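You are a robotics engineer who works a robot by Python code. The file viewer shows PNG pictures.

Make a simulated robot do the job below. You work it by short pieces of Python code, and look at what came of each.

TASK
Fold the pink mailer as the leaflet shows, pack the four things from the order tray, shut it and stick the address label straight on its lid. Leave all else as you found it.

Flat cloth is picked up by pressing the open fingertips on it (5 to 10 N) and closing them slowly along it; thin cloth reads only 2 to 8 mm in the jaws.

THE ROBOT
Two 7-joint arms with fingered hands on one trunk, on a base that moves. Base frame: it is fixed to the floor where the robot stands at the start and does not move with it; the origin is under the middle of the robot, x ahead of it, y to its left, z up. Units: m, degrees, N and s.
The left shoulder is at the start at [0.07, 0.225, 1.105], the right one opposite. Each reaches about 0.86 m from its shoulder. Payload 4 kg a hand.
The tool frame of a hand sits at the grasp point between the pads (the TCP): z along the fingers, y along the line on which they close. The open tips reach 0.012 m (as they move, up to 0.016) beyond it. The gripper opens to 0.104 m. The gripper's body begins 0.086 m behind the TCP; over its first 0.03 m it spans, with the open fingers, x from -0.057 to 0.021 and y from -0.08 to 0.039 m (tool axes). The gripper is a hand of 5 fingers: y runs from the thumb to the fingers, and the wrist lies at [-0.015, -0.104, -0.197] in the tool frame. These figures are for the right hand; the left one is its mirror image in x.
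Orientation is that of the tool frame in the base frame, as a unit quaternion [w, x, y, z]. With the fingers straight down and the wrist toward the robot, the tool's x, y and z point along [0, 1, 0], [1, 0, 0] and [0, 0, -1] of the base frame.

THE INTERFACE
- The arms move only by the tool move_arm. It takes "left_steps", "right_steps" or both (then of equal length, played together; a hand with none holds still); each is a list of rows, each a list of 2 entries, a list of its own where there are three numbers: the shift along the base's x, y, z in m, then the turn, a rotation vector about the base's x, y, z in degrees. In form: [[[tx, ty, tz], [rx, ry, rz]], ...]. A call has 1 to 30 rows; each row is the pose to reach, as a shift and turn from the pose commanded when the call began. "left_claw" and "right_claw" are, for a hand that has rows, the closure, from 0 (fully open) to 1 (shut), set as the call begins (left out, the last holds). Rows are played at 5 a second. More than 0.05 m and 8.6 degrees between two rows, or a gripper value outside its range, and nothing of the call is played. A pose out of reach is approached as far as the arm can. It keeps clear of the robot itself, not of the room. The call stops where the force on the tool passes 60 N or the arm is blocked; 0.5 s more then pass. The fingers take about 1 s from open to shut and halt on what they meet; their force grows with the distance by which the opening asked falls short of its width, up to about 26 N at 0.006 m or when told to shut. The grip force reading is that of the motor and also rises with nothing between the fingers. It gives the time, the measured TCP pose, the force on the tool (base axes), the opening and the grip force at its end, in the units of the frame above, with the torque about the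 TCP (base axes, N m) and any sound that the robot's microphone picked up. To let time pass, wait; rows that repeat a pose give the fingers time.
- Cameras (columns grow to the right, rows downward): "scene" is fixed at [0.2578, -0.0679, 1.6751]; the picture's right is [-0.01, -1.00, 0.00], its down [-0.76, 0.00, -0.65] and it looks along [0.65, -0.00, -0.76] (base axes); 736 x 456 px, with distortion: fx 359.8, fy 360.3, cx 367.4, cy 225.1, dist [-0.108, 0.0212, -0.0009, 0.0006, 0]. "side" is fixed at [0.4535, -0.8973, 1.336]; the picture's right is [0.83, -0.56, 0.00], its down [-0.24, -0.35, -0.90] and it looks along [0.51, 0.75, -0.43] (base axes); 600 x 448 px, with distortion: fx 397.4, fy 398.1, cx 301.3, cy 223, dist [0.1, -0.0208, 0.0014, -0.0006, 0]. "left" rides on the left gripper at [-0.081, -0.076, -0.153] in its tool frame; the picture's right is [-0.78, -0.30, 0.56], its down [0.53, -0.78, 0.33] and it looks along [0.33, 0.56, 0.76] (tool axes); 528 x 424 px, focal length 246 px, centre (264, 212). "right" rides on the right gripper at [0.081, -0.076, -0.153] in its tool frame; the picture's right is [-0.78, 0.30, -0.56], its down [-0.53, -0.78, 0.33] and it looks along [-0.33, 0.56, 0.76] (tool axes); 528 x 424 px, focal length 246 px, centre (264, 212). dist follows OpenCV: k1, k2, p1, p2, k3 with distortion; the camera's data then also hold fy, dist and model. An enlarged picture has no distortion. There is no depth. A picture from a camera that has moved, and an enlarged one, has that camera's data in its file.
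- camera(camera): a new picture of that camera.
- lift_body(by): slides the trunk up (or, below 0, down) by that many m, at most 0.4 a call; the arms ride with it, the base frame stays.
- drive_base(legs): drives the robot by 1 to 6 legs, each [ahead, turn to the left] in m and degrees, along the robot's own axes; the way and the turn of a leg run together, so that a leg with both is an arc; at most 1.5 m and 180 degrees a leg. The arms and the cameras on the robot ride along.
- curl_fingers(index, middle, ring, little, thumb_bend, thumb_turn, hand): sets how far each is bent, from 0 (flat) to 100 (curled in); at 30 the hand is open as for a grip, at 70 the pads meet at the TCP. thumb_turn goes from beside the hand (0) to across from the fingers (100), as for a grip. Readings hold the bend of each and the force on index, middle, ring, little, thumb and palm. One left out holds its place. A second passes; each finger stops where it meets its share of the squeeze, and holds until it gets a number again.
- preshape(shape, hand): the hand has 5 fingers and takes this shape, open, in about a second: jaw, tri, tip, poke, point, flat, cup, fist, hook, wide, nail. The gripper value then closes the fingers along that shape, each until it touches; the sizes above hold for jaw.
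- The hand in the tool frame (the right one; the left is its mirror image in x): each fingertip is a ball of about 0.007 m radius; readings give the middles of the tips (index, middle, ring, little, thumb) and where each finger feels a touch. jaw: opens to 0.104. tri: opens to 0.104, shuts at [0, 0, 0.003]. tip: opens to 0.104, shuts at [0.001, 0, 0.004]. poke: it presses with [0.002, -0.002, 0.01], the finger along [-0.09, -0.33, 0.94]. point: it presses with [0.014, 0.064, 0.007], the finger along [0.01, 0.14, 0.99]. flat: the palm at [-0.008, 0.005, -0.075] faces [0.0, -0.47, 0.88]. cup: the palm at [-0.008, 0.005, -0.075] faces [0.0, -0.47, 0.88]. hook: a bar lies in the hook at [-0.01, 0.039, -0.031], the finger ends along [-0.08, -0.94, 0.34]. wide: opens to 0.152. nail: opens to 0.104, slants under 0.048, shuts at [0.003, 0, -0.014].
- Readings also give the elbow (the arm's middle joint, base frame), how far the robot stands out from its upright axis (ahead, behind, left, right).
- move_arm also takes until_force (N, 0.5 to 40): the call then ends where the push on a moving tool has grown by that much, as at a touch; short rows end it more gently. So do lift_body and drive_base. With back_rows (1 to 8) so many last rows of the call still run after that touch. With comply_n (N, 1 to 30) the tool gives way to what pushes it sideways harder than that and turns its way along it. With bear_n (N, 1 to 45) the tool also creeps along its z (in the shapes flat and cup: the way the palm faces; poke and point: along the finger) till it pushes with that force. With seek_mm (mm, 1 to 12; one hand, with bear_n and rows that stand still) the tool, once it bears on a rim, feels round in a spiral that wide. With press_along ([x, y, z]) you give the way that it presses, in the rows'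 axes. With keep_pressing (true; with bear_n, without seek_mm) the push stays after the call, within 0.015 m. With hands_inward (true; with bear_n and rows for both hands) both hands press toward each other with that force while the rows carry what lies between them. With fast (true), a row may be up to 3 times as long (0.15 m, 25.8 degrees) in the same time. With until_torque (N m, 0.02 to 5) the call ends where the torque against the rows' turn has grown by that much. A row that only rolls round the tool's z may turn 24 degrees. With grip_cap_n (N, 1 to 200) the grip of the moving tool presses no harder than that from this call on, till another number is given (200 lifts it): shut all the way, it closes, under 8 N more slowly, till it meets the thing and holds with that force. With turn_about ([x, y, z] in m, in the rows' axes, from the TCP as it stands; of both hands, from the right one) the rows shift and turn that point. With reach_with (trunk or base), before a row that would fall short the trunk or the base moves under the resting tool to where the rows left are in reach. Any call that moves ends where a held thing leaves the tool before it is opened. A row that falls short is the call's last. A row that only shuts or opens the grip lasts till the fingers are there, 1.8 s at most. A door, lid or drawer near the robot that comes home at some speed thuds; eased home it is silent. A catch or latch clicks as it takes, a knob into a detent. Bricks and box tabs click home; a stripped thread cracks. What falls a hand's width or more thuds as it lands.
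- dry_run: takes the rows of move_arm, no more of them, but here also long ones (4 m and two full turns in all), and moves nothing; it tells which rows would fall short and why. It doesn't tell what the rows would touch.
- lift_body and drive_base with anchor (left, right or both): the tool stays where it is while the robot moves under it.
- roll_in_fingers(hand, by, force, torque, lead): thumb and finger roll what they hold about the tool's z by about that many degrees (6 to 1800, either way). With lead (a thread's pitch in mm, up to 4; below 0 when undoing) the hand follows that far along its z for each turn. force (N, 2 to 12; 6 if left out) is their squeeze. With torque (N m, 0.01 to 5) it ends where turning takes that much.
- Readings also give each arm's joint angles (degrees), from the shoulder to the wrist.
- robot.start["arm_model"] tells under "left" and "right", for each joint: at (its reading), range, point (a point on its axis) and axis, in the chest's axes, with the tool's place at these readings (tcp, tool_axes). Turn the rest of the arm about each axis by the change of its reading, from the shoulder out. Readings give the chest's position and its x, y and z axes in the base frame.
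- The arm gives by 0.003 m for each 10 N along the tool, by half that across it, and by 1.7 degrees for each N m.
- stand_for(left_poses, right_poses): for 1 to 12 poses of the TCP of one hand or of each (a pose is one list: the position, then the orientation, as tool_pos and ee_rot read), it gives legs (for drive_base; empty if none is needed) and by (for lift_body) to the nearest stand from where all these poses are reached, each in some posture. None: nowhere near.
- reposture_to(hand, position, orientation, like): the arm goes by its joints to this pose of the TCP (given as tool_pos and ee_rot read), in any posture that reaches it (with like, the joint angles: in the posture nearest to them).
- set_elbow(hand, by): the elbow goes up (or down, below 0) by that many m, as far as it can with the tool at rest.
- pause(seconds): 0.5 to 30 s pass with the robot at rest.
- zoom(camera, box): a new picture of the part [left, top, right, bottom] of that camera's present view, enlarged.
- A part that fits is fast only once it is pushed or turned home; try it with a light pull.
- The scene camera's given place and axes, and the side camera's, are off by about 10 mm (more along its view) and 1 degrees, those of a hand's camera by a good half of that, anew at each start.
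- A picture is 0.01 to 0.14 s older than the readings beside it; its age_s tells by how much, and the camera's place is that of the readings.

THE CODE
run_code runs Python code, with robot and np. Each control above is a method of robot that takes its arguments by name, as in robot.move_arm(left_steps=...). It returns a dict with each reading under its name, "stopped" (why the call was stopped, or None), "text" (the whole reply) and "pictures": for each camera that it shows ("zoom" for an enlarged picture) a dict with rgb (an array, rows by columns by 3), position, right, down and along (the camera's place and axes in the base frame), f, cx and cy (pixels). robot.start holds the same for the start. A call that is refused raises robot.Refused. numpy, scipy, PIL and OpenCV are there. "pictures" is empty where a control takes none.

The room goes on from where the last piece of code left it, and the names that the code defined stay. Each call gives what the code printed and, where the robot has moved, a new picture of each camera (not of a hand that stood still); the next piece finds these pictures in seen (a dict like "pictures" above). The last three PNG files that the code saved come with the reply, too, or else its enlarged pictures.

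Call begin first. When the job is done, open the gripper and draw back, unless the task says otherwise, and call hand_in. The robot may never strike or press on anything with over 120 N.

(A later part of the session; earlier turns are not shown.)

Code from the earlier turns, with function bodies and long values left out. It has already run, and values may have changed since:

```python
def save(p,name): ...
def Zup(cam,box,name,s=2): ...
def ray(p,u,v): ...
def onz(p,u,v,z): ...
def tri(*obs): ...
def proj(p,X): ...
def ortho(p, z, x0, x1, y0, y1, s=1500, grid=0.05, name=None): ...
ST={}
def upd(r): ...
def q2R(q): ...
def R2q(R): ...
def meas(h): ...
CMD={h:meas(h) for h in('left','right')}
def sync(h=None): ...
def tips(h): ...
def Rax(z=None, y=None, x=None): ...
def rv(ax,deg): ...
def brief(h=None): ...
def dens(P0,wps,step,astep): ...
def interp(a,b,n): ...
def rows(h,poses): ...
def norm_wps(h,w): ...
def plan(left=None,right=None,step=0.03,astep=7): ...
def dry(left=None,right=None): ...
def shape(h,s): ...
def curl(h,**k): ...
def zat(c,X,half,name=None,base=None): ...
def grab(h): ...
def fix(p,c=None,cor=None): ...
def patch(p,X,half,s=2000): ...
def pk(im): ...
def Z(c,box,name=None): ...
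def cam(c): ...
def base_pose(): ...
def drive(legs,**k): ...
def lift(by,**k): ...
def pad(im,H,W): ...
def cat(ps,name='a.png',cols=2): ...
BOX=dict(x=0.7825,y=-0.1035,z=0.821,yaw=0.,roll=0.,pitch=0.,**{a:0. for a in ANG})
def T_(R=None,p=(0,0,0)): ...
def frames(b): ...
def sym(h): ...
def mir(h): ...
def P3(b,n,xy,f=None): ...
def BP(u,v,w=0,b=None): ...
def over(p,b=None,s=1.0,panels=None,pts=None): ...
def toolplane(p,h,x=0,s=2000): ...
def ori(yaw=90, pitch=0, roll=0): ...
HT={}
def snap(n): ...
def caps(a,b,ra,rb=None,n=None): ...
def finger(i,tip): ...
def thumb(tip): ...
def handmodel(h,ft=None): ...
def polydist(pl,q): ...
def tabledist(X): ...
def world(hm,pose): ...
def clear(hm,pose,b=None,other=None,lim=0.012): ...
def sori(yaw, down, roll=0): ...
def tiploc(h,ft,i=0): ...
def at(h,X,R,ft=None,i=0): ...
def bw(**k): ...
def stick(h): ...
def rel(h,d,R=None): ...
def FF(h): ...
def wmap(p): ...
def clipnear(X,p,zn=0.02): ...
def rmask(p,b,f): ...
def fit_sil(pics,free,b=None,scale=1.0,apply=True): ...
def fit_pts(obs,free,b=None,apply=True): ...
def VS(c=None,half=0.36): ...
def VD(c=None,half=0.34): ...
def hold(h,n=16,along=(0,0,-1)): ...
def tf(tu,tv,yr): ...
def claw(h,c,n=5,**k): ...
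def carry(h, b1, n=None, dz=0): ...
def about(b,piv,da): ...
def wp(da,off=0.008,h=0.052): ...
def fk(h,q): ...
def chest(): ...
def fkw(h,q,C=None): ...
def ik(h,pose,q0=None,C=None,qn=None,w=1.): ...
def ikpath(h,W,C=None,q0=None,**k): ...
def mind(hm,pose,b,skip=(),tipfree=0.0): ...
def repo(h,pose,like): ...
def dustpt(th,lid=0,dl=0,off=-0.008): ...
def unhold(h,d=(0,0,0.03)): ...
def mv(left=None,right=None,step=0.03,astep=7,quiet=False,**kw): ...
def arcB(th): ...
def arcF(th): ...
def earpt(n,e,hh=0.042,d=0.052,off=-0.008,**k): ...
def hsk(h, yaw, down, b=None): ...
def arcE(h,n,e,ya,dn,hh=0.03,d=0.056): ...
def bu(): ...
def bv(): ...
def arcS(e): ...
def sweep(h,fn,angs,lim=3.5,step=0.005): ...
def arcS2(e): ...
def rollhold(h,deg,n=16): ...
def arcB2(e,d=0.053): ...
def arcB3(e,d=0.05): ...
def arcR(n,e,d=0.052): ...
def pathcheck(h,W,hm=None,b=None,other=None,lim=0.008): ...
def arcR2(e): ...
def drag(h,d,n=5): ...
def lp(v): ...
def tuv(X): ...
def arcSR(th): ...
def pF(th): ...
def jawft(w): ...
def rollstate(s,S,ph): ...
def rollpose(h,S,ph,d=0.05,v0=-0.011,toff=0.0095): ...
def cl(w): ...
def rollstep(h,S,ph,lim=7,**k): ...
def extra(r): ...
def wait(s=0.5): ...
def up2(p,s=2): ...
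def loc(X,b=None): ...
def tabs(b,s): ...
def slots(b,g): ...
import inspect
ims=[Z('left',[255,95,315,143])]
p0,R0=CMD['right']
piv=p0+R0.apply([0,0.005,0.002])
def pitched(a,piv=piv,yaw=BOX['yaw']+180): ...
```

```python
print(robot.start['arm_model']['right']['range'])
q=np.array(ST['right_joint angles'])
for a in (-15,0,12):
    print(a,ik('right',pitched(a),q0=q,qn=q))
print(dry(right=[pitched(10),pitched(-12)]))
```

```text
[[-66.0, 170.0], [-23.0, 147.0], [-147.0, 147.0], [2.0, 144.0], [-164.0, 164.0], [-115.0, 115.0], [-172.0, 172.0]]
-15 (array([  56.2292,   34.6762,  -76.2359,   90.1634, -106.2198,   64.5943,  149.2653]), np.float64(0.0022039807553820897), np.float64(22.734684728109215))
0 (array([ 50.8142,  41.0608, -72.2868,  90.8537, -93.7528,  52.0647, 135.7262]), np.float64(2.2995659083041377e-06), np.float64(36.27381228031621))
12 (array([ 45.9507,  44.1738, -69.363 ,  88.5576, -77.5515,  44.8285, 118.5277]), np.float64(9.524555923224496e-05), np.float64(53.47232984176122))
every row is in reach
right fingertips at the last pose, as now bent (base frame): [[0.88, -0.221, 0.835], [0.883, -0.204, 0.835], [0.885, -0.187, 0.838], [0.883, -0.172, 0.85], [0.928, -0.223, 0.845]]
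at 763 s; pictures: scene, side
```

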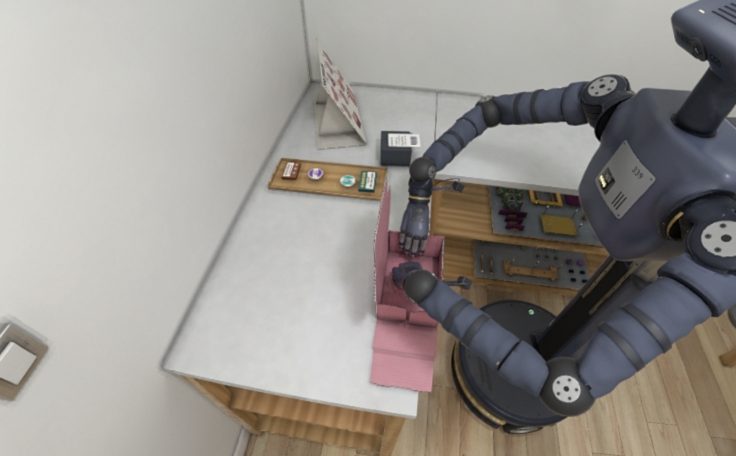

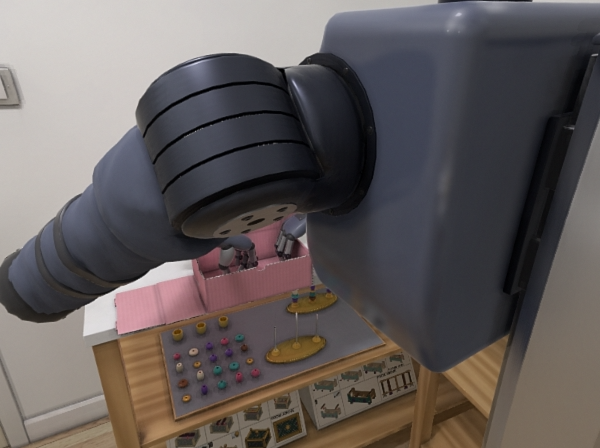

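```python
piv=piv+np.array([0,0,0.006])+0.000*bu()
def pitched(a,piv,yaw):
    R=ori(yaw,a); return (piv-R.apply([0,0.005,0.002]),R)
Y=BOX['yaw']+180
mv(right=pitched(8,piv,Y),astep=3,quiet=True);wait();print(FF('right'),ST['right_finger forces'])
claw('right',1.0,8,grip_cap_n=12);wait();print(ST['right_width'],ST['right_gripper_force'],FF('right'),ST['right_finger forces'],ST['right_touch'])
ims=[Z('left',[255,95,315,143])]
for a in (3,-2,-7):
    mv(right=pitched(a,piv,Y),astep=2,quiet=True);wait();print(a,ST['right_width'],ST['right_gripper_force'],FF('right'),ST['right_finger forces'],FF('left'),ST['right_touch'])
    ims.append(Z('left',[255,95,315,143]))
cat(ims,'a.png',2)
```

```text
[-1.   0.8  0. ] [0.2, 1.0, 0.0, 0.0, 0.0, 0.0]
0.0116 12.2 [3.  0.3 0.1] [3.0, 0.8, 1.1, 0.8, 8.9, 0.0] [[0.0056, 0.0117, 0.0023], [-0.0119, 0.0126, 0.0022], [-0.0283, 0.0122, -0.001], [-0.0421, 0.014, -0.0126], [-0.0001, 0.0021, 0.0034]]
3 0.011 12.2 [ 3.   1.4 -0.2] [3.0, 1.0, 0.6, 1.2, 8.5, 0.0] [ 0.6 -0.9 15.5] [[0.0056, 0.0105, 0.0028], [-0.0112, 0.0125, 0.0022], [-0.028, 0.0121, -0.0013], [-0.0435, 0.0132, -0.0122], [-0.0007, 0.0019, 0.0022]]
-2 0.0111 12.0 [ 3.5 -0.2 -0.5] [3.2, 1.2, 0.7, 0.0, 8.6, 0.1] [-0.6 -0.1 16. ] [[0.0056, 0.0114, 0.0028], [-0.0117, 0.0125, 0.0027], [-0.0278, 0.0116, -0.0002], None, [-0.0004, 0.0023, 0.0018]]
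-7 0.0107 12.4 [ 2.9 -1.   0.4] [3.4, 1.2, 0.6, 0.0, 7.9, 0.0] [ 0.8  1.2 15.9] [[0.0062, 0.0117, 0.0035], [-0.0105, 0.0122, 0.0026], [-0.0275, 0.0108, -0.0001], None, [-0.0001, 0.0022, 0.002]]
at 773 s; pictures: scene, right, side, a.png
```

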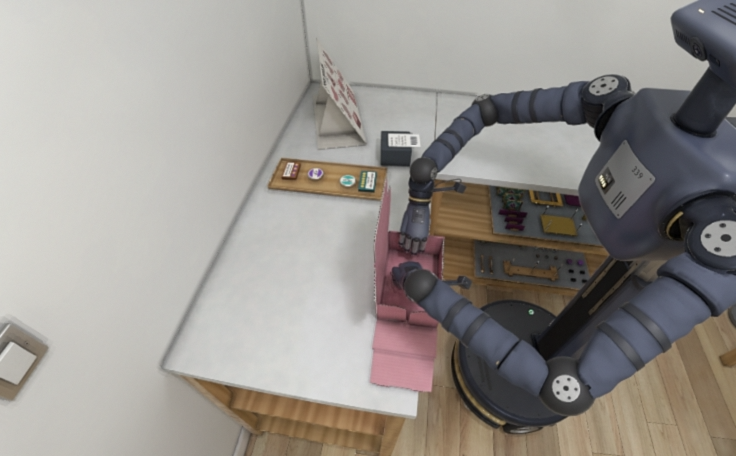

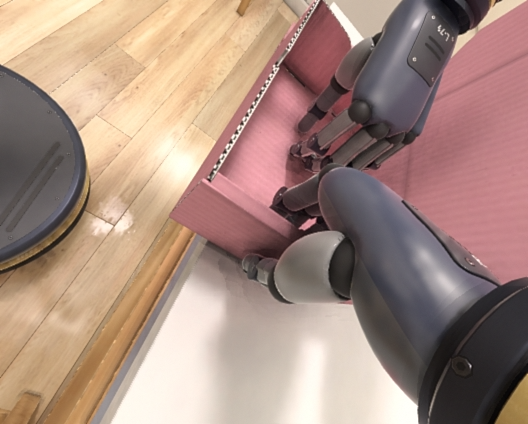

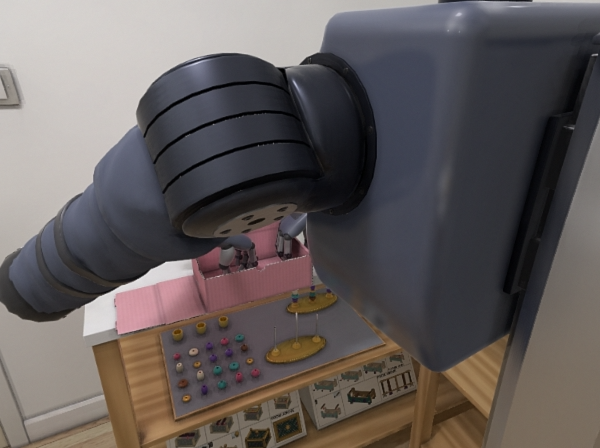

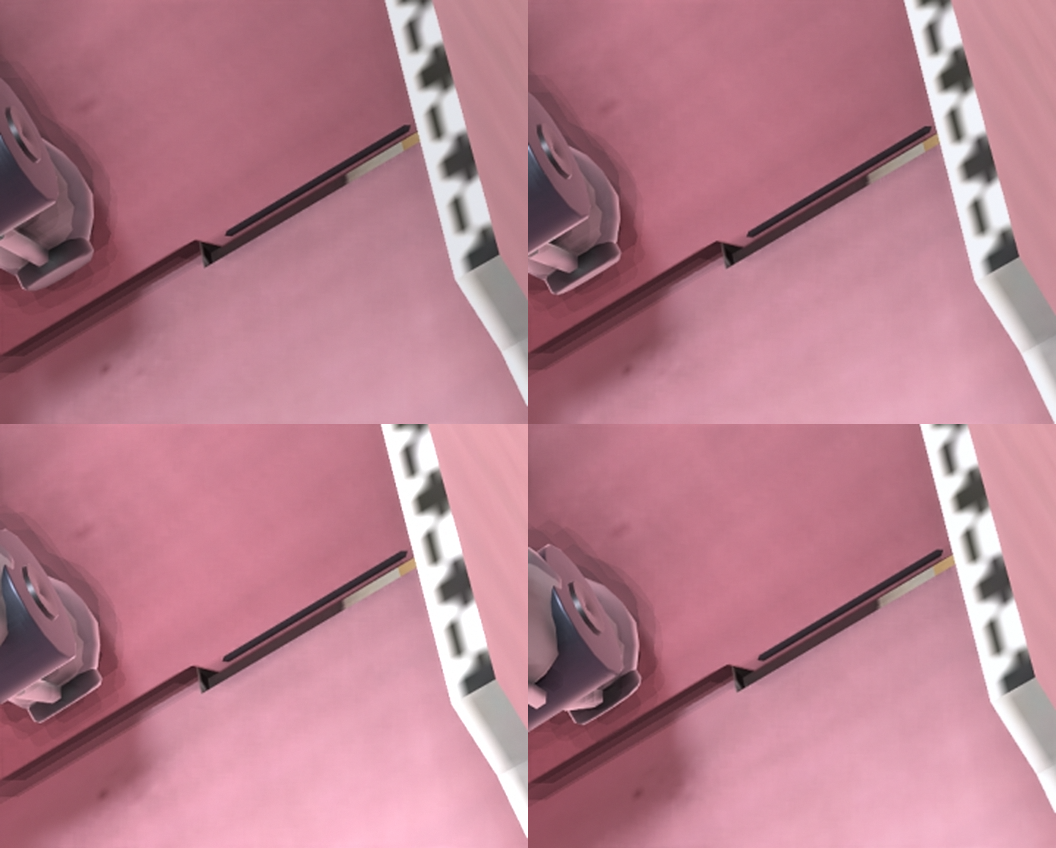

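```python
za=Z('left',[255,95,315,143]); zb=Z('left',[315,365,385,421]); zc=Z('left',[215,365,285,421]); zd=Z('left',[195,135,255,183])
cat([za,zb,zc,zd],'a.png',2)
```

```text
at 773 s; pictures: a.png
```

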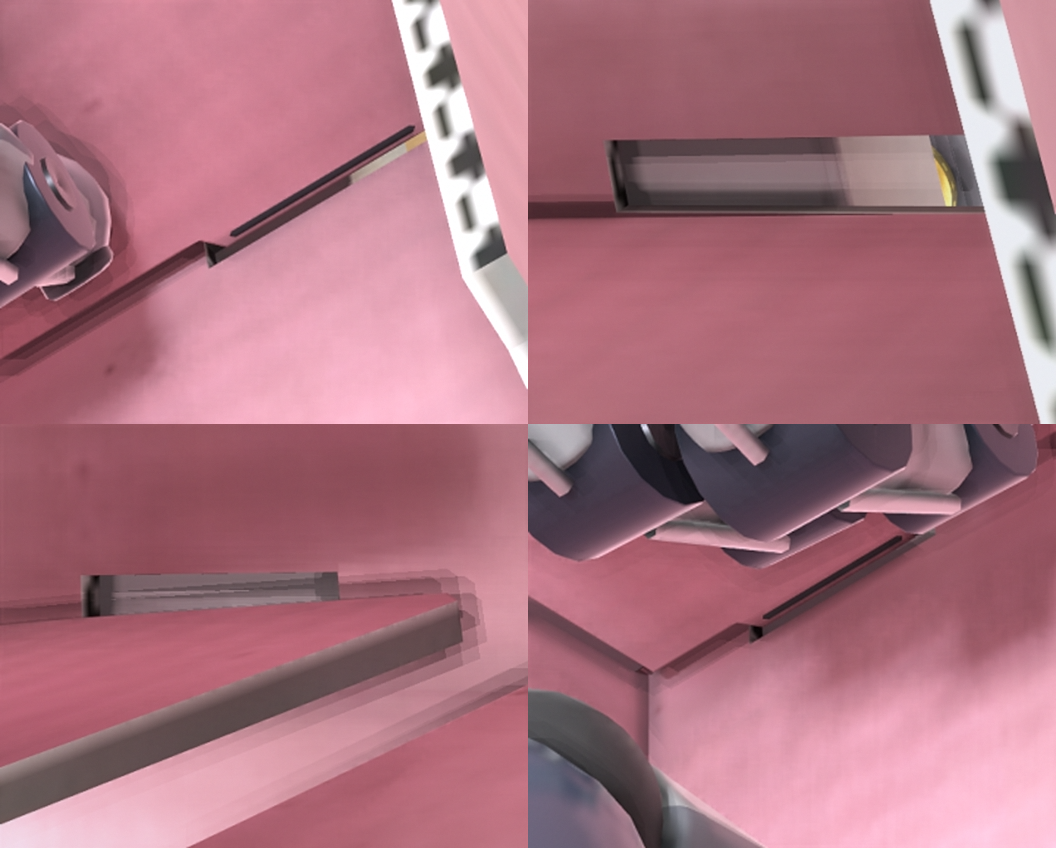

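```python
def L_(p,u,v,z=0.822): return np.round(loc(onz(p,u,v,z)),4)
print('R front slot inner corner',L_(za,208,267),'inner edge far',L_(za,425,144),'tab bottom',L_(za,222,247),L_(za,420,133),'shoulder',L_(za,204,241))
print('L front slot',L_(zb,607-528,141),L_(zb,615-528,211),L_(zb,960-528,135),L_(zb,980-528,212))
print('L back slot',L_(zc,81,575-424),L_(zc,338,572-424),L_(zc,84,617-424))
print('R back slot inner corner',L_(zd,752-528,642-424),L_(zd,932-528,535-424),'corner',L_(zd,652-528,678-424))
print(loc(za['position']))
```

```text
R front slot inner corner [ 0.1078 -0.0251  0.001 ] inner edge far [ 0.1073 -0.053   0.001 ] tab bottom [ 0.1095 -0.0273  0.001 ] [ 0.1092 -0.0528  0.001 ] shoulder [ 0.1119 -0.0252  0.001 ]
L front slot [-0.1107 -0.0255  0.001 ] [-0.1154 -0.0251  0.001 ] [-0.1106 -0.0535  0.001 ] [-0.1153 -0.0535  0.001 ]
L back slot [-0.1109  0.0559  0.001 ] [-0.1108  0.0239  0.001 ] [-0.1144  0.0556  0.001 ]
R back slot inner corner [0.1071 0.0548 0.001 ] [0.1074 0.0242 0.001 ] corner [0.1109 0.0732 0.001 ]
[-0.0824 -0.0992  0.1709]
at 773 s; pictures: none, as the robot has not moved
```

```python
d=-0.0016*bu()-0.0006*bv();BOX['x']+=d[0];BOX['y']+=d[1];BOX.update(SR=90.,rR=90.,IR=90.,F=91.5)
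claw('right',0.76,4);wait()
piv=piv+0.015*bv()+0.0015*bu()
mv(right=pitched(0,piv,Y),step=0.006,astep=3,quiet=True);wait();print(FF('right'),ST['right_finger forces'])
claw('right',1.0,10,grip_cap_n=8);wait();print(ST['right_width'],ST['right_gripper_force'],FF('right'),ST['right_finger forces'],ST['right_touch'])
pm,Rm=meas('right');print([np.round(loc(pm+Rm.apply(t)),4) for t in ST['right_touch'] if t is not None])
hmP=handmodel('left',HT['point']);oth=(handmodel('right'),CMD['right'])
for dn in (60,70,80):
    R=hsk('left',0,dn);w=at('left',BP(0.113,-0.04,0.088),R,HT['point'])
    print(dn,clear(hmP,w,other=oth,lim=0.03),ik('left',w,q0=ST['left_joint angles'],qn=ST['left_joint angles']))
z=Z('left',[190,100,320,200])
```

```text
[-1.  -0.7  0.8] [0.7, 0.5, 0.0, 0.0, 0.0, 0.0]
0.0127 8.1 [-1.8  0.  -0.5] [3.3, 1.0, 0.3, 1.0, 4.8, 0.0] [[0.0059, 0.0107, 0.0034], [-0.0106, 0.0112, 0.0031], [-0.027, 0.0111, 0.0006], [-0.0436, 0.011, -0.0126], [-0.0001, 0.0017, 0.0011]]
[array([ 0.1099, -0.0037,  0.0229]), array([0.1094, 0.0128, 0.0234]), array([0.1094, 0.0292, 0.0261]), array([0.1094, 0.0457, 0.0394]), array([0.1189, 0.0024, 0.0253])]
60 {'F': 'ring 15', 'eFR': 'index 8', 'SR': 'index 1', 'IR': 'index 1', 'hand': 'index 9'} (array([ 36.8714,  25.0804, -73.2119, 118.6567,  14.1367, -66.2322,  85.504 ]), np.float64(0.0003474352128231689), np.float64(25.343284930384797))
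70 {'F': 'middle 23', 'eFR': 'index 8', 'SR': 'index 1', 'IR': 'index 1', 'hand': 'index 9'} (array([ 37.7275,  19.3406, -72.5567, 118.0793,  12.7288, -79.4532,  79.717 ]), np.float64(0.005073473073511929), np.float64(25.92068137557024))
80 {'F': 'middle 28', 'eFR': 'index 8', 'SR': 'index 1', 'IR': 'index 1', 'hand': 'index 9'} (array([ 47.1354,  15.1589, -80.7109, 115.9723,  15.1339, -89.2948,  82.8934]), np.float64(0.0003335023895167179), np.float64(25.705175685968186))
at 781 s; pictures: scene, right, side, 876_zoom.png
```

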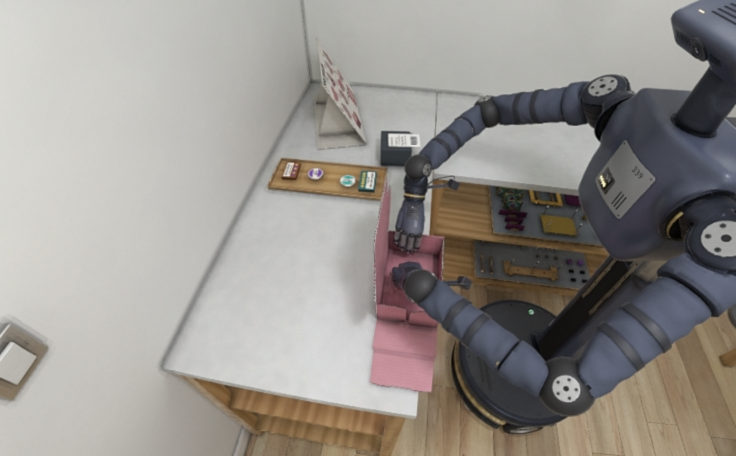

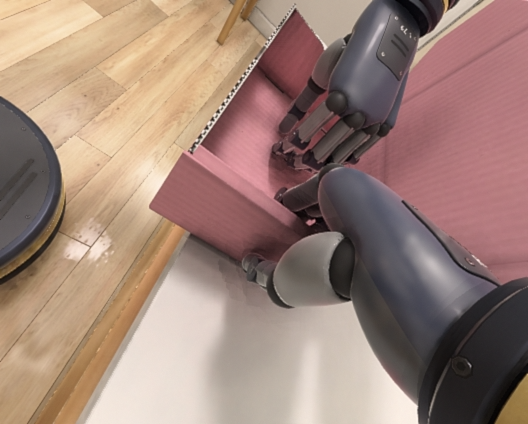

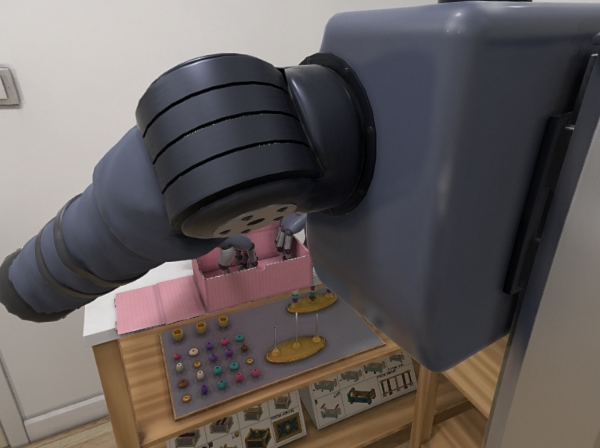

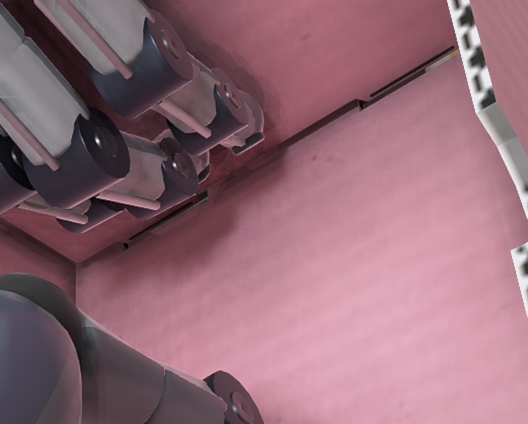

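```python
oth=(handmodel('right'),CMD['right'])
unhold('left')
print(FF('right'))
R=hsk('left',0,65)
W=[rel('left',(0,0,0.085)),(BP(-0.02,-0.07,0.15),R)]
W[0]=(W[0][0],CMD['left'][1])
pathcheck('left',W,other=oth,lim=0.02);print(dry(left=W))
W2=[W[1],at('left',BP(0.09,-0.045,0.115),R,HT['point']),at('left',BP(0.1135,-0.042,0.098),R,HT['point'])]
pathcheck('left',W2,hm=hmP,other=oth,lim=0.02);print(dry(left=W+W2))
```

```text
[-0.4 -0.7  1.2]
left path {}
every row is in reach
left fingertips at the last pose, as now bent (base frame): [[0.768, -0.238, 0.971], [0.753, -0.235, 0.963], [0.736, -0.233, 0.96], [0.718, -0.228, 0.964], [0.756, -0.272, 0.969]]
left path {'hand': (9.0, 'index', '26/26'), 'eFR': (18.0, 'index', '26/26'), 'SR': (11.0, 'index', '26/26'), 'IR': (11.0, 'index', '26/26')}
every row is in reach
left fingertips at the last pose, as now bent (base frame): [[0.881, -0.293, 0.912], [0.866, -0.29, 0.905], [0.849, -0.287, 0.902], [0.831, -0.282, 0.906], [0.87, -0.327, 0.911]]
at 783 s; pictures: scene, left, side
```

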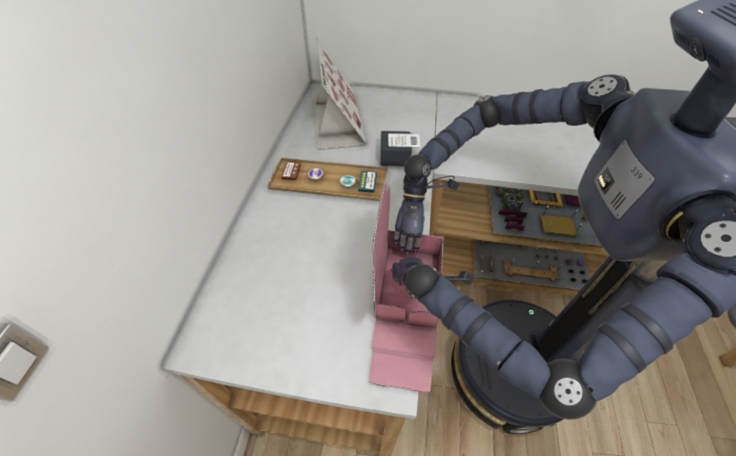

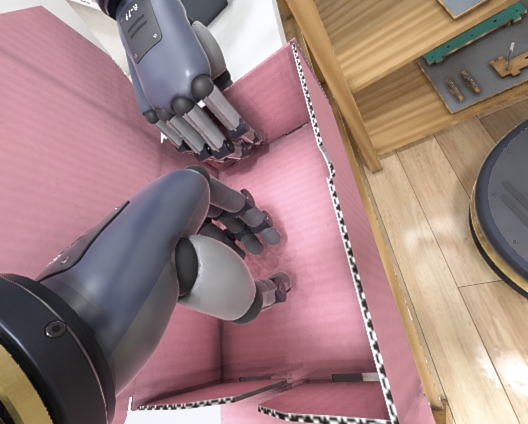

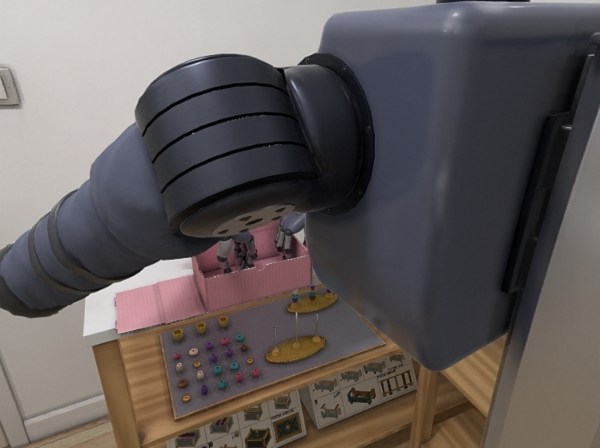

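```python
mv(left=W,step=0.02);shape('left','point');wait()
print(ST['left_fingertips'][0])
mv(left=at('left',BP(0.085,-0.045,0.118),R),step=0.015);wait()
a=cam('left');b=zat('left',BP(0.11,-0.04,0.0),0.04);c=zat('left',BP(0.113,-0.07,0.075),0.03);d=zat('right',BP(0.113,-0.07,0.075),0.025)
cat([a,b,c,d],'a.png',2)
print(loc(a['position']))
```

```text
left pos [ 0.7572 -0.2545  0.9721] err [-1.1 -1.4  1.1] aerr 0.5 F [0.7, 0.0, -0.6] w 0.0219 ff [0.0, 0.0, 0.0, 0.0, 0.0, 0.1] q [37.4, 38.7, -54.0, 125.8, 34.4, -70.8, 68.5]
[-0.0135, 0.0625, -0.0005]
left pos [ 0.845  -0.3064  0.9334] err [ 1.1 -1.   0.6] aerr 0.4 F [-0.1, -1.2, 0.5] w 0.096 ff [0.1, 0.1, 0.0, 0.1, 0.1, 0.0] q [32.9, 24.8, -64.1, 124.8, 16.5, -77.2, 76.1]
[ 0.0761 -0.1774  0.2888]
at 792 s; pictures: scene, left, side, a.png
```

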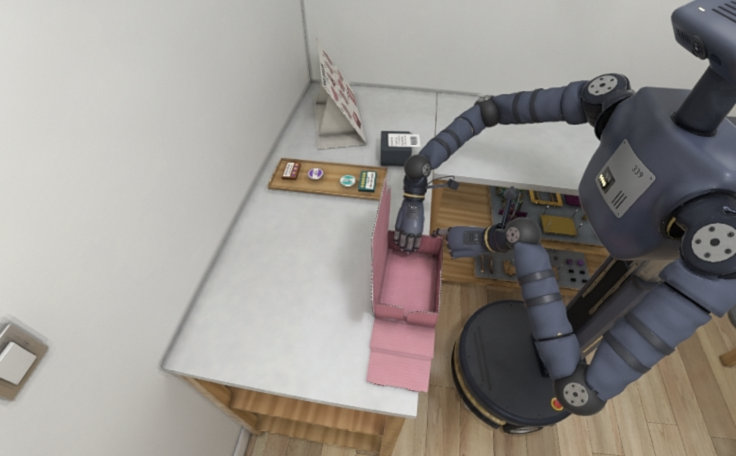

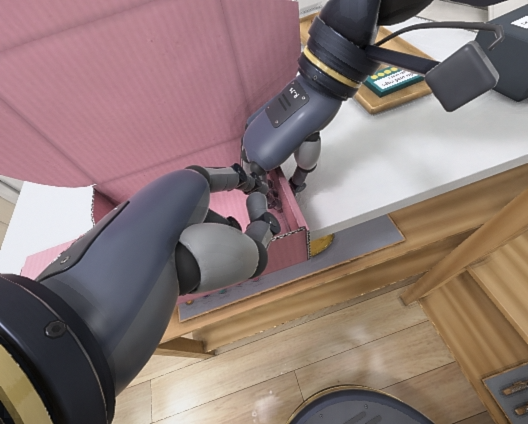

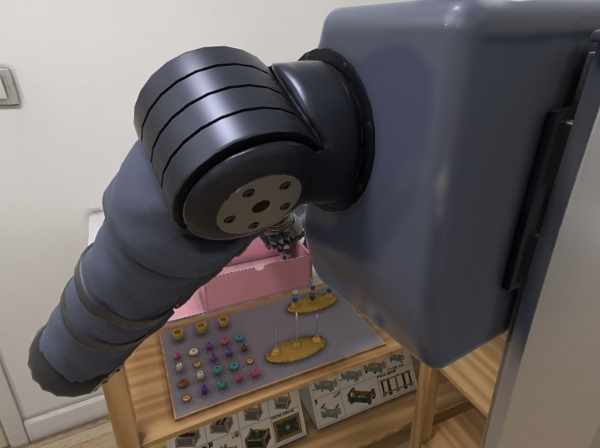

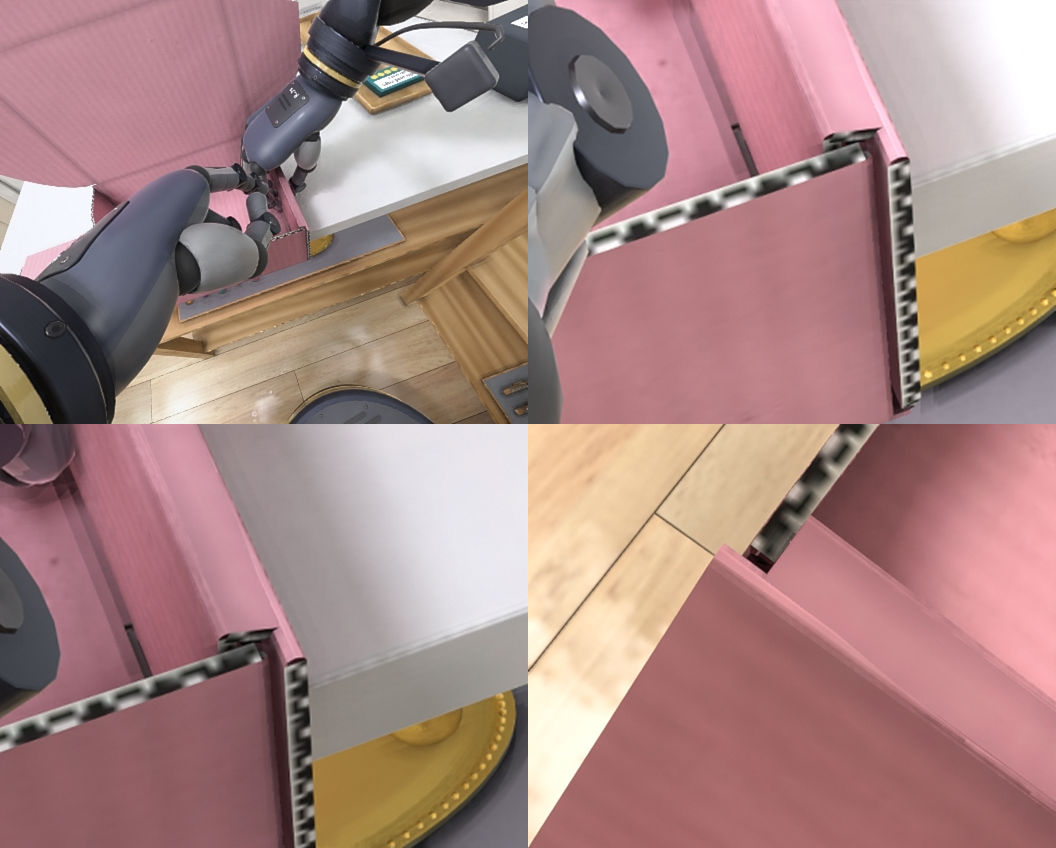

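```python
def T2(p,uv,q,uv2): 
    X=tri([(p,*uv),(q,*uv2)]) if False else None
c1=c;d1=d
for nm,uv in (('rim in',(218,636-424)),('rim out',(272,630-424)),('outer top',(297,660-424)),('F end',(258,650-424)),('rim in far',(112,0)),('rim out far',(204,0))):
    print(nm,L_(c1,*uv,z=0.901 if nm!='F end' else 0.8985))
print('outer bottom',L_(b,912-528,406,0.821),'F bottom end',L_(b,893-528,412,0.821),'slot',L_(b,732-528,126))
```

```text
rim in [ 0.1073 -0.0699  0.08  ]
rim out [ 0.113  -0.0715  0.08  ]
outer top [ 0.1141 -0.0759  0.08  ]
F end [ 0.1111 -0.0719  0.0775]
rim in far [ 0.1062 -0.0389  0.08  ]
rim out far [ 0.116  -0.0432  0.08  ]
outer bottom [ 0.1149 -0.0743  0.    ] F bottom end [ 0.112  -0.0742  0.    ] slot [ 0.1066 -0.0223  0.001 ]
at 792 s; pictures: none, as the robot has not moved
```

```python
mv(left=at('left',BP(0.110,-0.037,0.096),R),step=0.01);wait()
r=mv(left=rel('left',(0,0,-0.015)),step=0.003,until_force=2.5);wait()
pm,Rm=meas('left');print(ST['left_touch'],np.round(loc(tips('left')[0]),4),FF('left'),FF('right'))
a=zat('left',BP(0.11,-0.05,0.07),0.035);b=zat('right',BP(0.113,-0.055,0.08),0.035)
cat([a,b],'a.png',2)
```

```text
left pos [ 0.8683 -0.3012  0.9111] err [-1.5  0.4  0.3] aerr 0.3 F [-1.0, -0.4, -0.1] w 0.096 ff [0.1, 0.0, 0.0, 0.1, 0.0, 0.0] q [32.9, 20.9, -66.9, 119.2, 13.4, -74.7, 77.0]
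STOPPED stopped in row 5 (left hand): the force on the tool changed by as much as was asked; the commanded pose now li
left pos [ 0.8692 -0.3023  0.9038] err [0. 0. 0.] aerr 0.0 F [-0.3, -0.2, 1.7] w 0.0 ff [1.5, 0.0, 0.0, 0.1, 0.0, 0.1] q [31.8, 21.1, -67.3, 118.6, 12.1, -73.3, 77.1]
[[-0.011, 0.064, 0.0048], None, None, None, None] [ 0.1093 -0.0375  0.089 ] [0.8 0.6 1.6] [-0.5 -0.4  1.2]
at 795 s; pictures: scene, left, side, a.png
```

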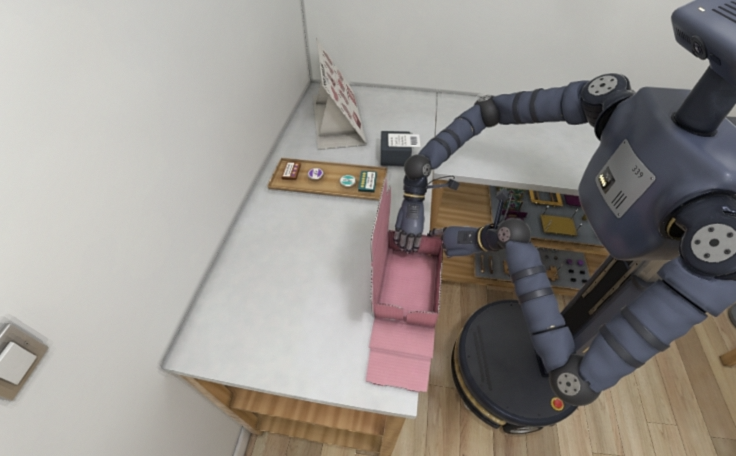

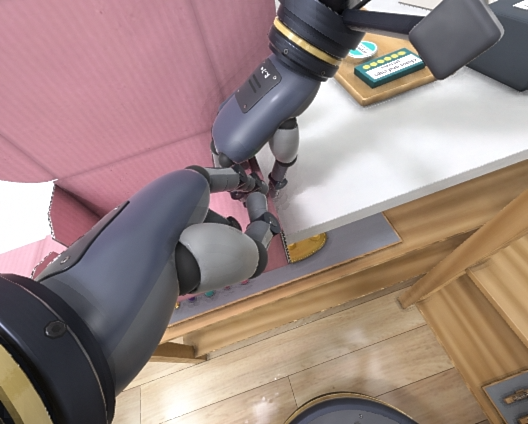

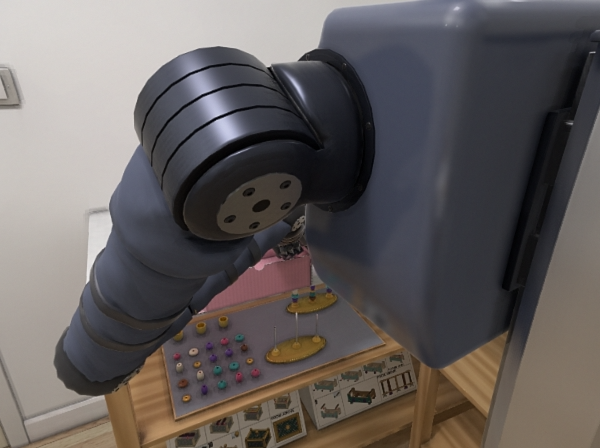

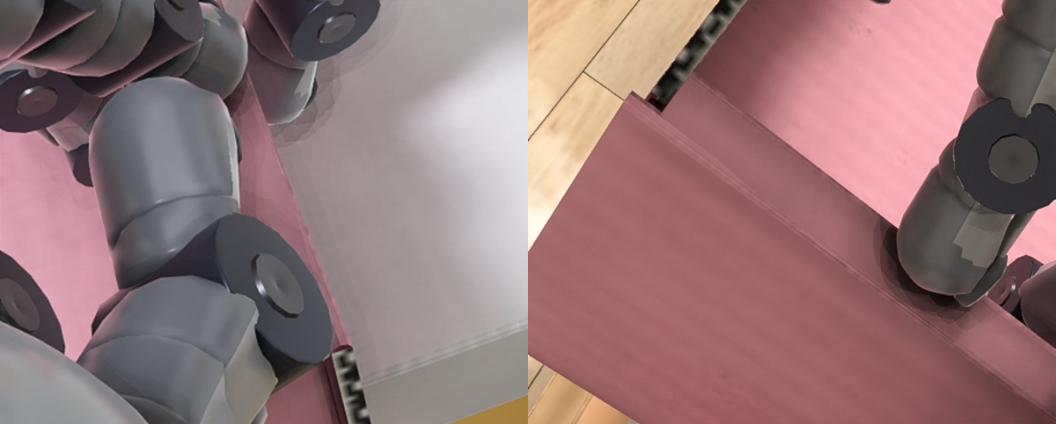

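```python
ims=[zat('scene',BP(0.11,-0.035,0.01),0.05)]
for i in range(6):
    mv(left=rel('left',(0,0,-0.0015)),quiet=True);wait()
    pm,Rm=meas('left');t=ST['left_touch'][0]
    print(np.round(loc(tips('left')[0]),4),None if t is None else np.round(loc(pm+Rm.apply(t)),4),FF('left'),ST['left_finger forces'][0],FF('right'),ST['right_width'])
    if ST['left_finger forces'][0]>13: break
ims+=[zat('scene',BP(0.11,-0.035,0.01),0.05),zat('right',BP(0.113,-0.055,0.08),0.035)]
cat(ims,'a.png',2)
```

```text
[ 0.11   -0.0382  0.0878] [ 0.1091 -0.0338  0.0823] [-0.6 -1.4  2.9] 3.1 [-0.9 -0.1 -0.7] 0.0106
[ 0.1095 -0.0381  0.0878] [ 0.111  -0.0337  0.0819] [-1.2 -0.9  3.8] 4.6 [-0.2 -0.1 -0.8] 0.0106
[ 0.1095 -0.0374  0.088 ] [ 0.111  -0.033   0.0821] [ 0.  -1.   6.4] 5.3 [ 0.  -0.2 -1. ] 0.0106
[ 0.1089 -0.0388  0.0877] [ 0.1096 -0.0347  0.0819] [-1.7 -0.9  7.3] 7.6 [0.7 0.6 0.2] 0.0101
[ 0.1088 -0.0386  0.0876] [ 0.1104 -0.0324  0.0814] [-2.4 -2.1  8.5] 9.1 [ 0.7  0.7 -0.1] 0.0111
[ 0.1092 -0.0384  0.0876] [ 0.1098 -0.0346  0.083 ] [-2.7 -2.9 10.7] 11.5 [0.4 1.5 0.5] 0.0111
at 801 s; pictures: scene, left, side, a.png
```

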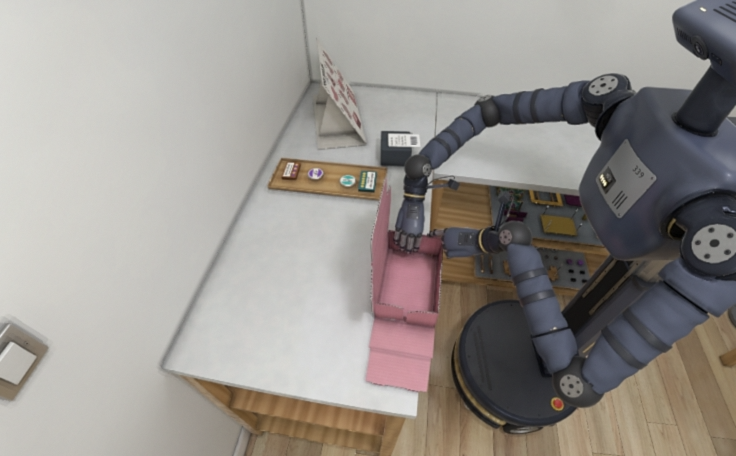

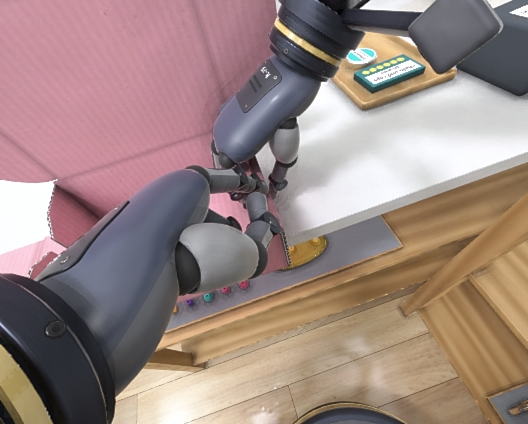

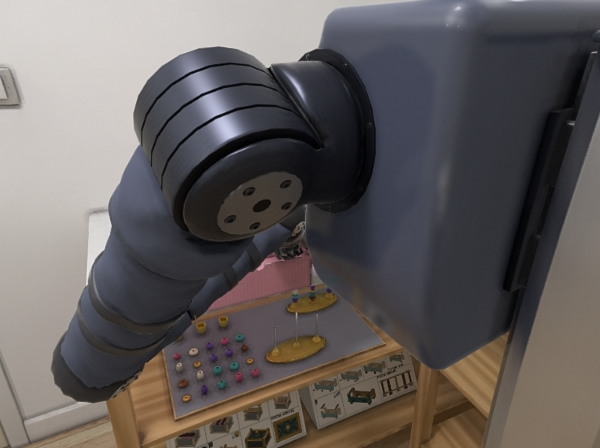

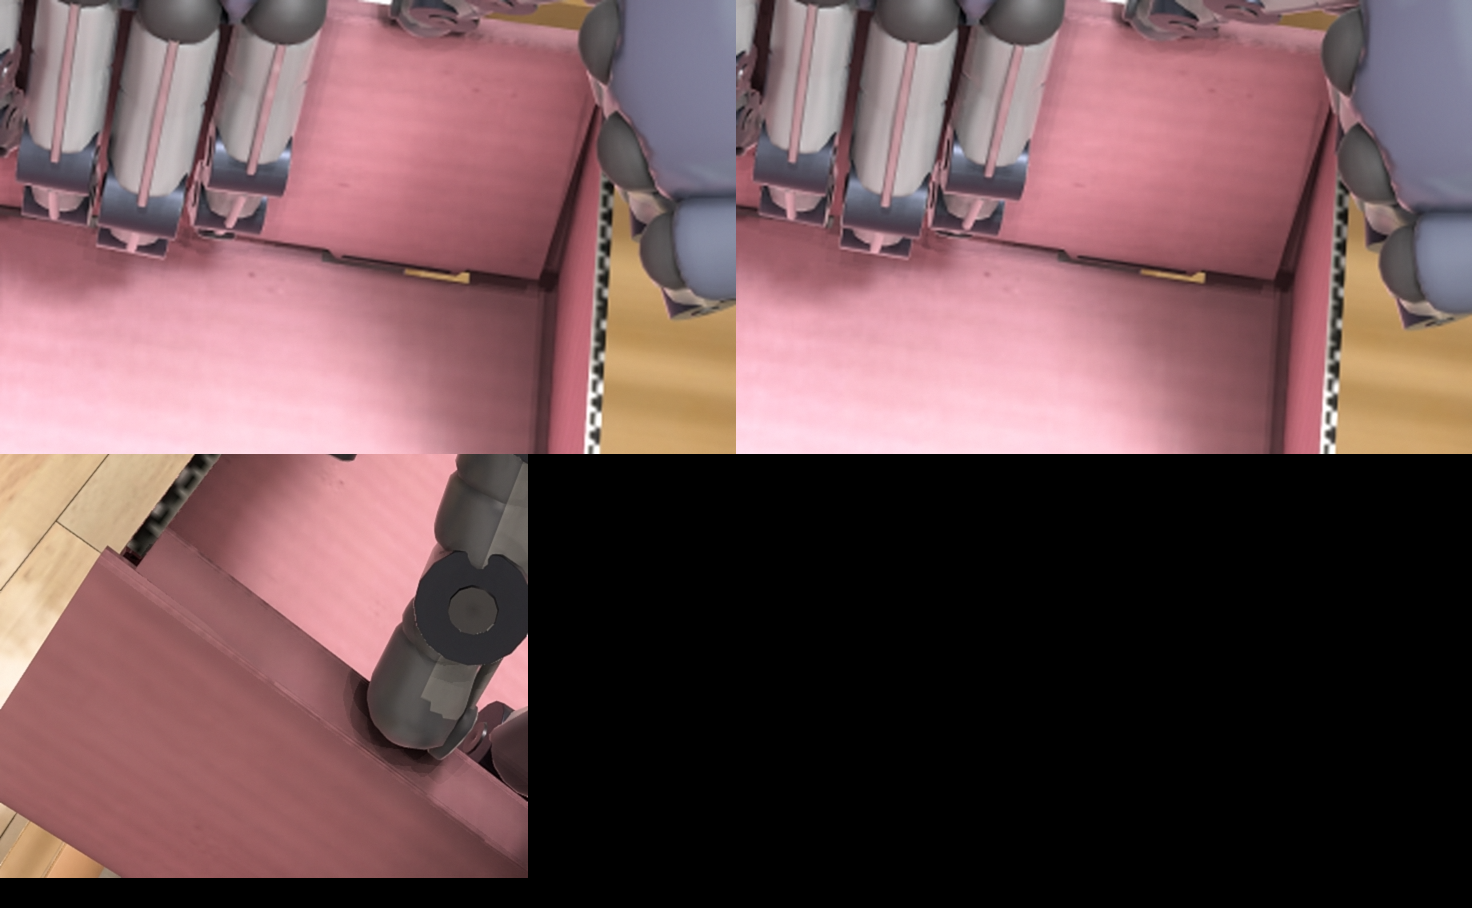

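```python
def rep():
    pm,Rm=meas('left');t=ST['left_touch'][0] if 'left_touch' in ST else None
    print(np.round(loc(tips('left')[0]),4),FF('left'),ST['left_finger forces'][0],FF('right'),ST['right_finger forces'],ST['right_width'])
TB=lambda:zat('scene',BP(0.11,-0.04,0.003),0.03)
ims=[TB()]
claw('right',1.0,4,grip_cap_n=3);wait();rep();ims.append(TB())
for i in range(4):
    mv(left=rel('left',(0,0,-0.0015)),quiet=True);wait();rep()
    if ST['left_finger forces'][0]>19: break
ims+=[TB(),zat('right',BP(0.113,-0.055,0.08),0.035)]
cat(ims,'a.png',2)
```

```text
[ 0.1092 -0.0365  0.0881] [-2.  -1.4 10.4] 10.6 [-0.2  1.1 -0.2] [1.4, 0.9, 0.1, 0.7, 1.7, 0.0] 0.0103
[ 0.1106 -0.0378  0.0861] [-2.2 -1.4 11.5] 11.7 [-0.6  1.5  0. ] [1.4, 0.7, 0.1, 0.6, 1.8, 0.0] 0.0103
   >> heard: click, click
[ 0.1105 -0.0358  0.0859] [-2.3 -1.1 13. ] 13.0 [ 1.3  1.7 -0.2] [1.0, 0.8, 0.1, 0.6, 2.2, 0.1] 0.0103
[ 0.1103 -0.037   0.0848] [-2.2 -0.5 13.9] 13.9 [ 0.2  2.6 -0.5] [1.1, 0.6, 0.1, 0.6, 2.2, 0.0] 0.0103
[ 0.1084 -0.0381  0.0866] [-2.3 -1.1 15.9] 16.3 [-0.2  2.9 -0.2] [1.1, 0.6, 0.1, 0.4, 2.2, 0.1] 0.0102
at 808 s; pictures: scene, side, a.png
```

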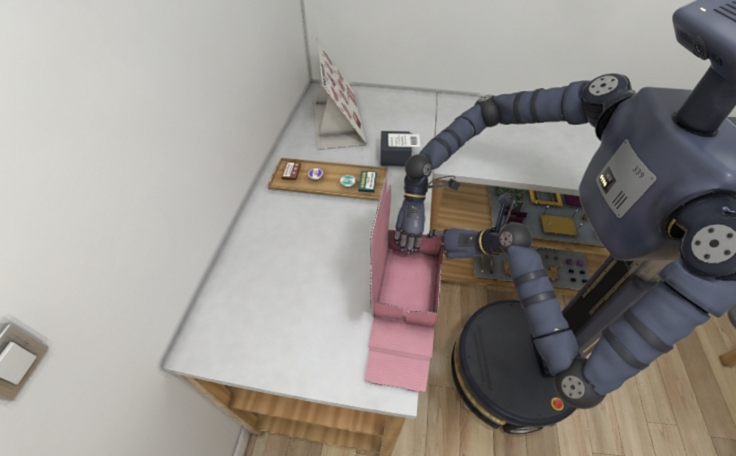

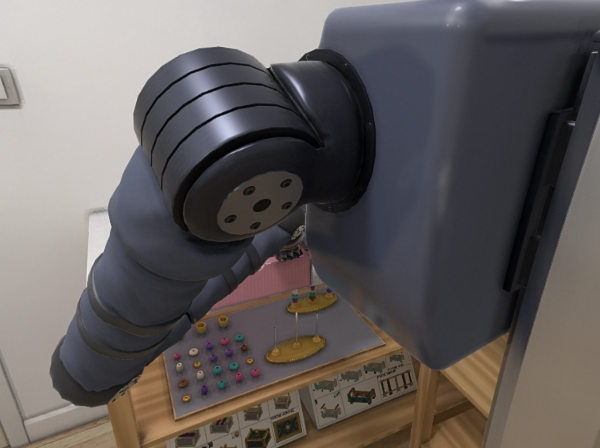

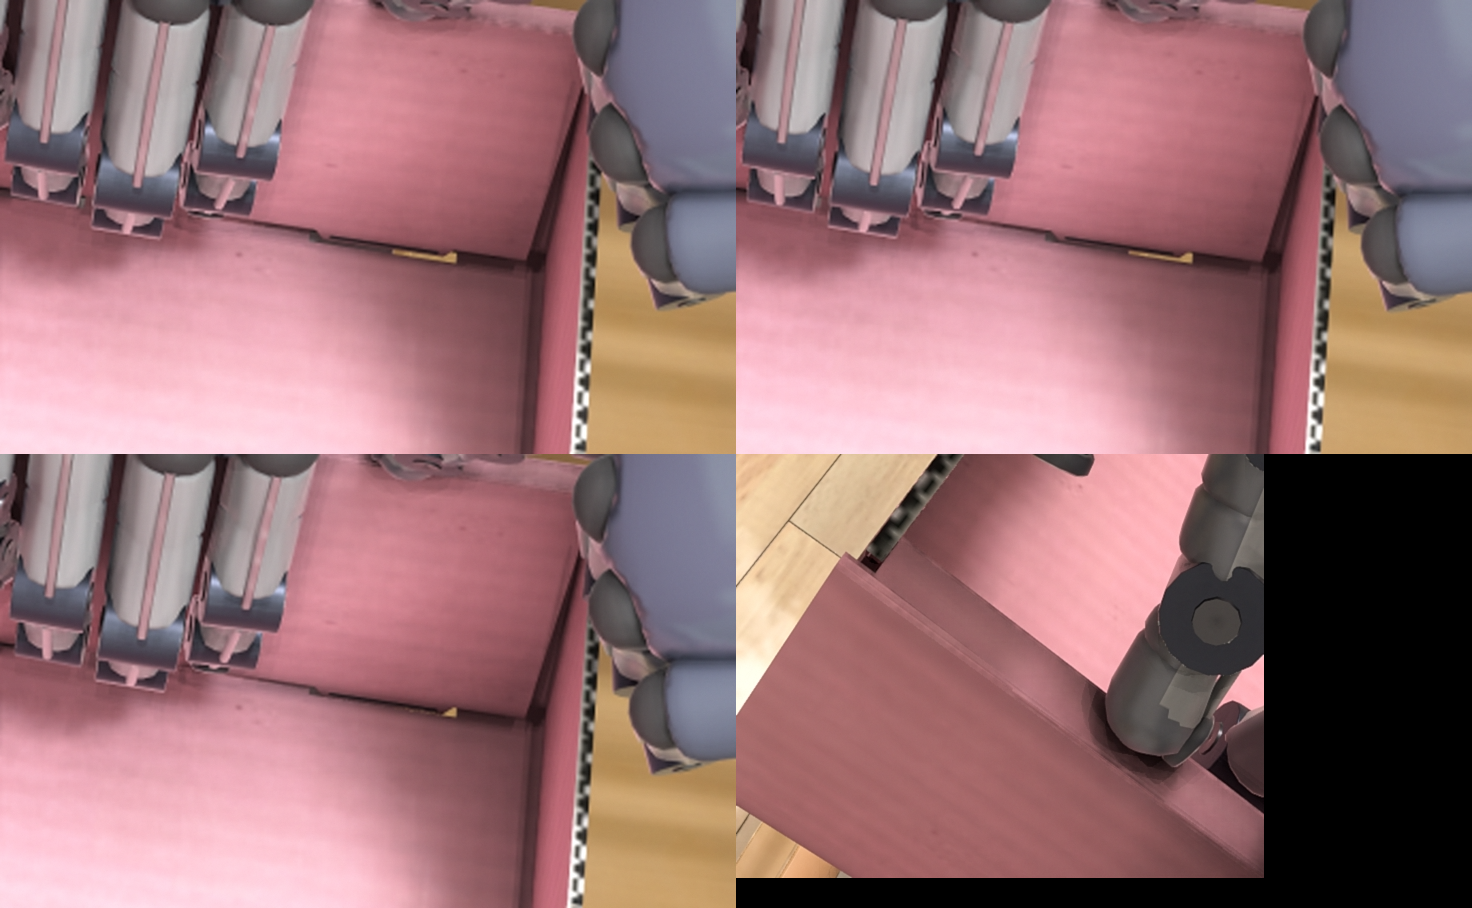

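```python
mv(left=rel('left',(0,0,0.03)),step=0.006);wait()
claw('right',0.65,5,grip_cap_n=200);wait();print(FF('right'),ST['right_finger forces'])
mv(left=at('left',BP(0.06,-0.06,0.14),R),step=0.02);wait()
ims=[TB(),zat('right',BP(0.113,-0.055,0.08),0.035),VS(),cam('left')]
cat(ims,'a.png',2)
```

```text
left pos [ 0.868  -0.3017  0.9172] err [-1.2  0.6 -1.6] aerr 0.2 F [-0.9, -1.0, -0.3] w 0.0002 ff [0.0, 0.1, 0.1, 0.0, 0.1, 0.1] q [32.5, 20.6, -66.0, 120.2, 13.6, -76.0, 76.4]
[ 0.  -0.3  0. ] [0.0, 0.0, 0.0, 0.1, 0.0, 0.0]
left pos [ 0.8171 -0.3184  0.9533] err [ 0.3 -1.1 -2.4] aerr 0.3 F [0.3, -0.3, -0.3] w 0.0002 ff [0.0, 0.0, 0.1, 0.0, 0.1, 0.0] q [33.2, 29.3, -61.9, 131.3, 19.7, -79.9, 75.9]
at 814 s; pictures: scene, right, left, side, a.png
```

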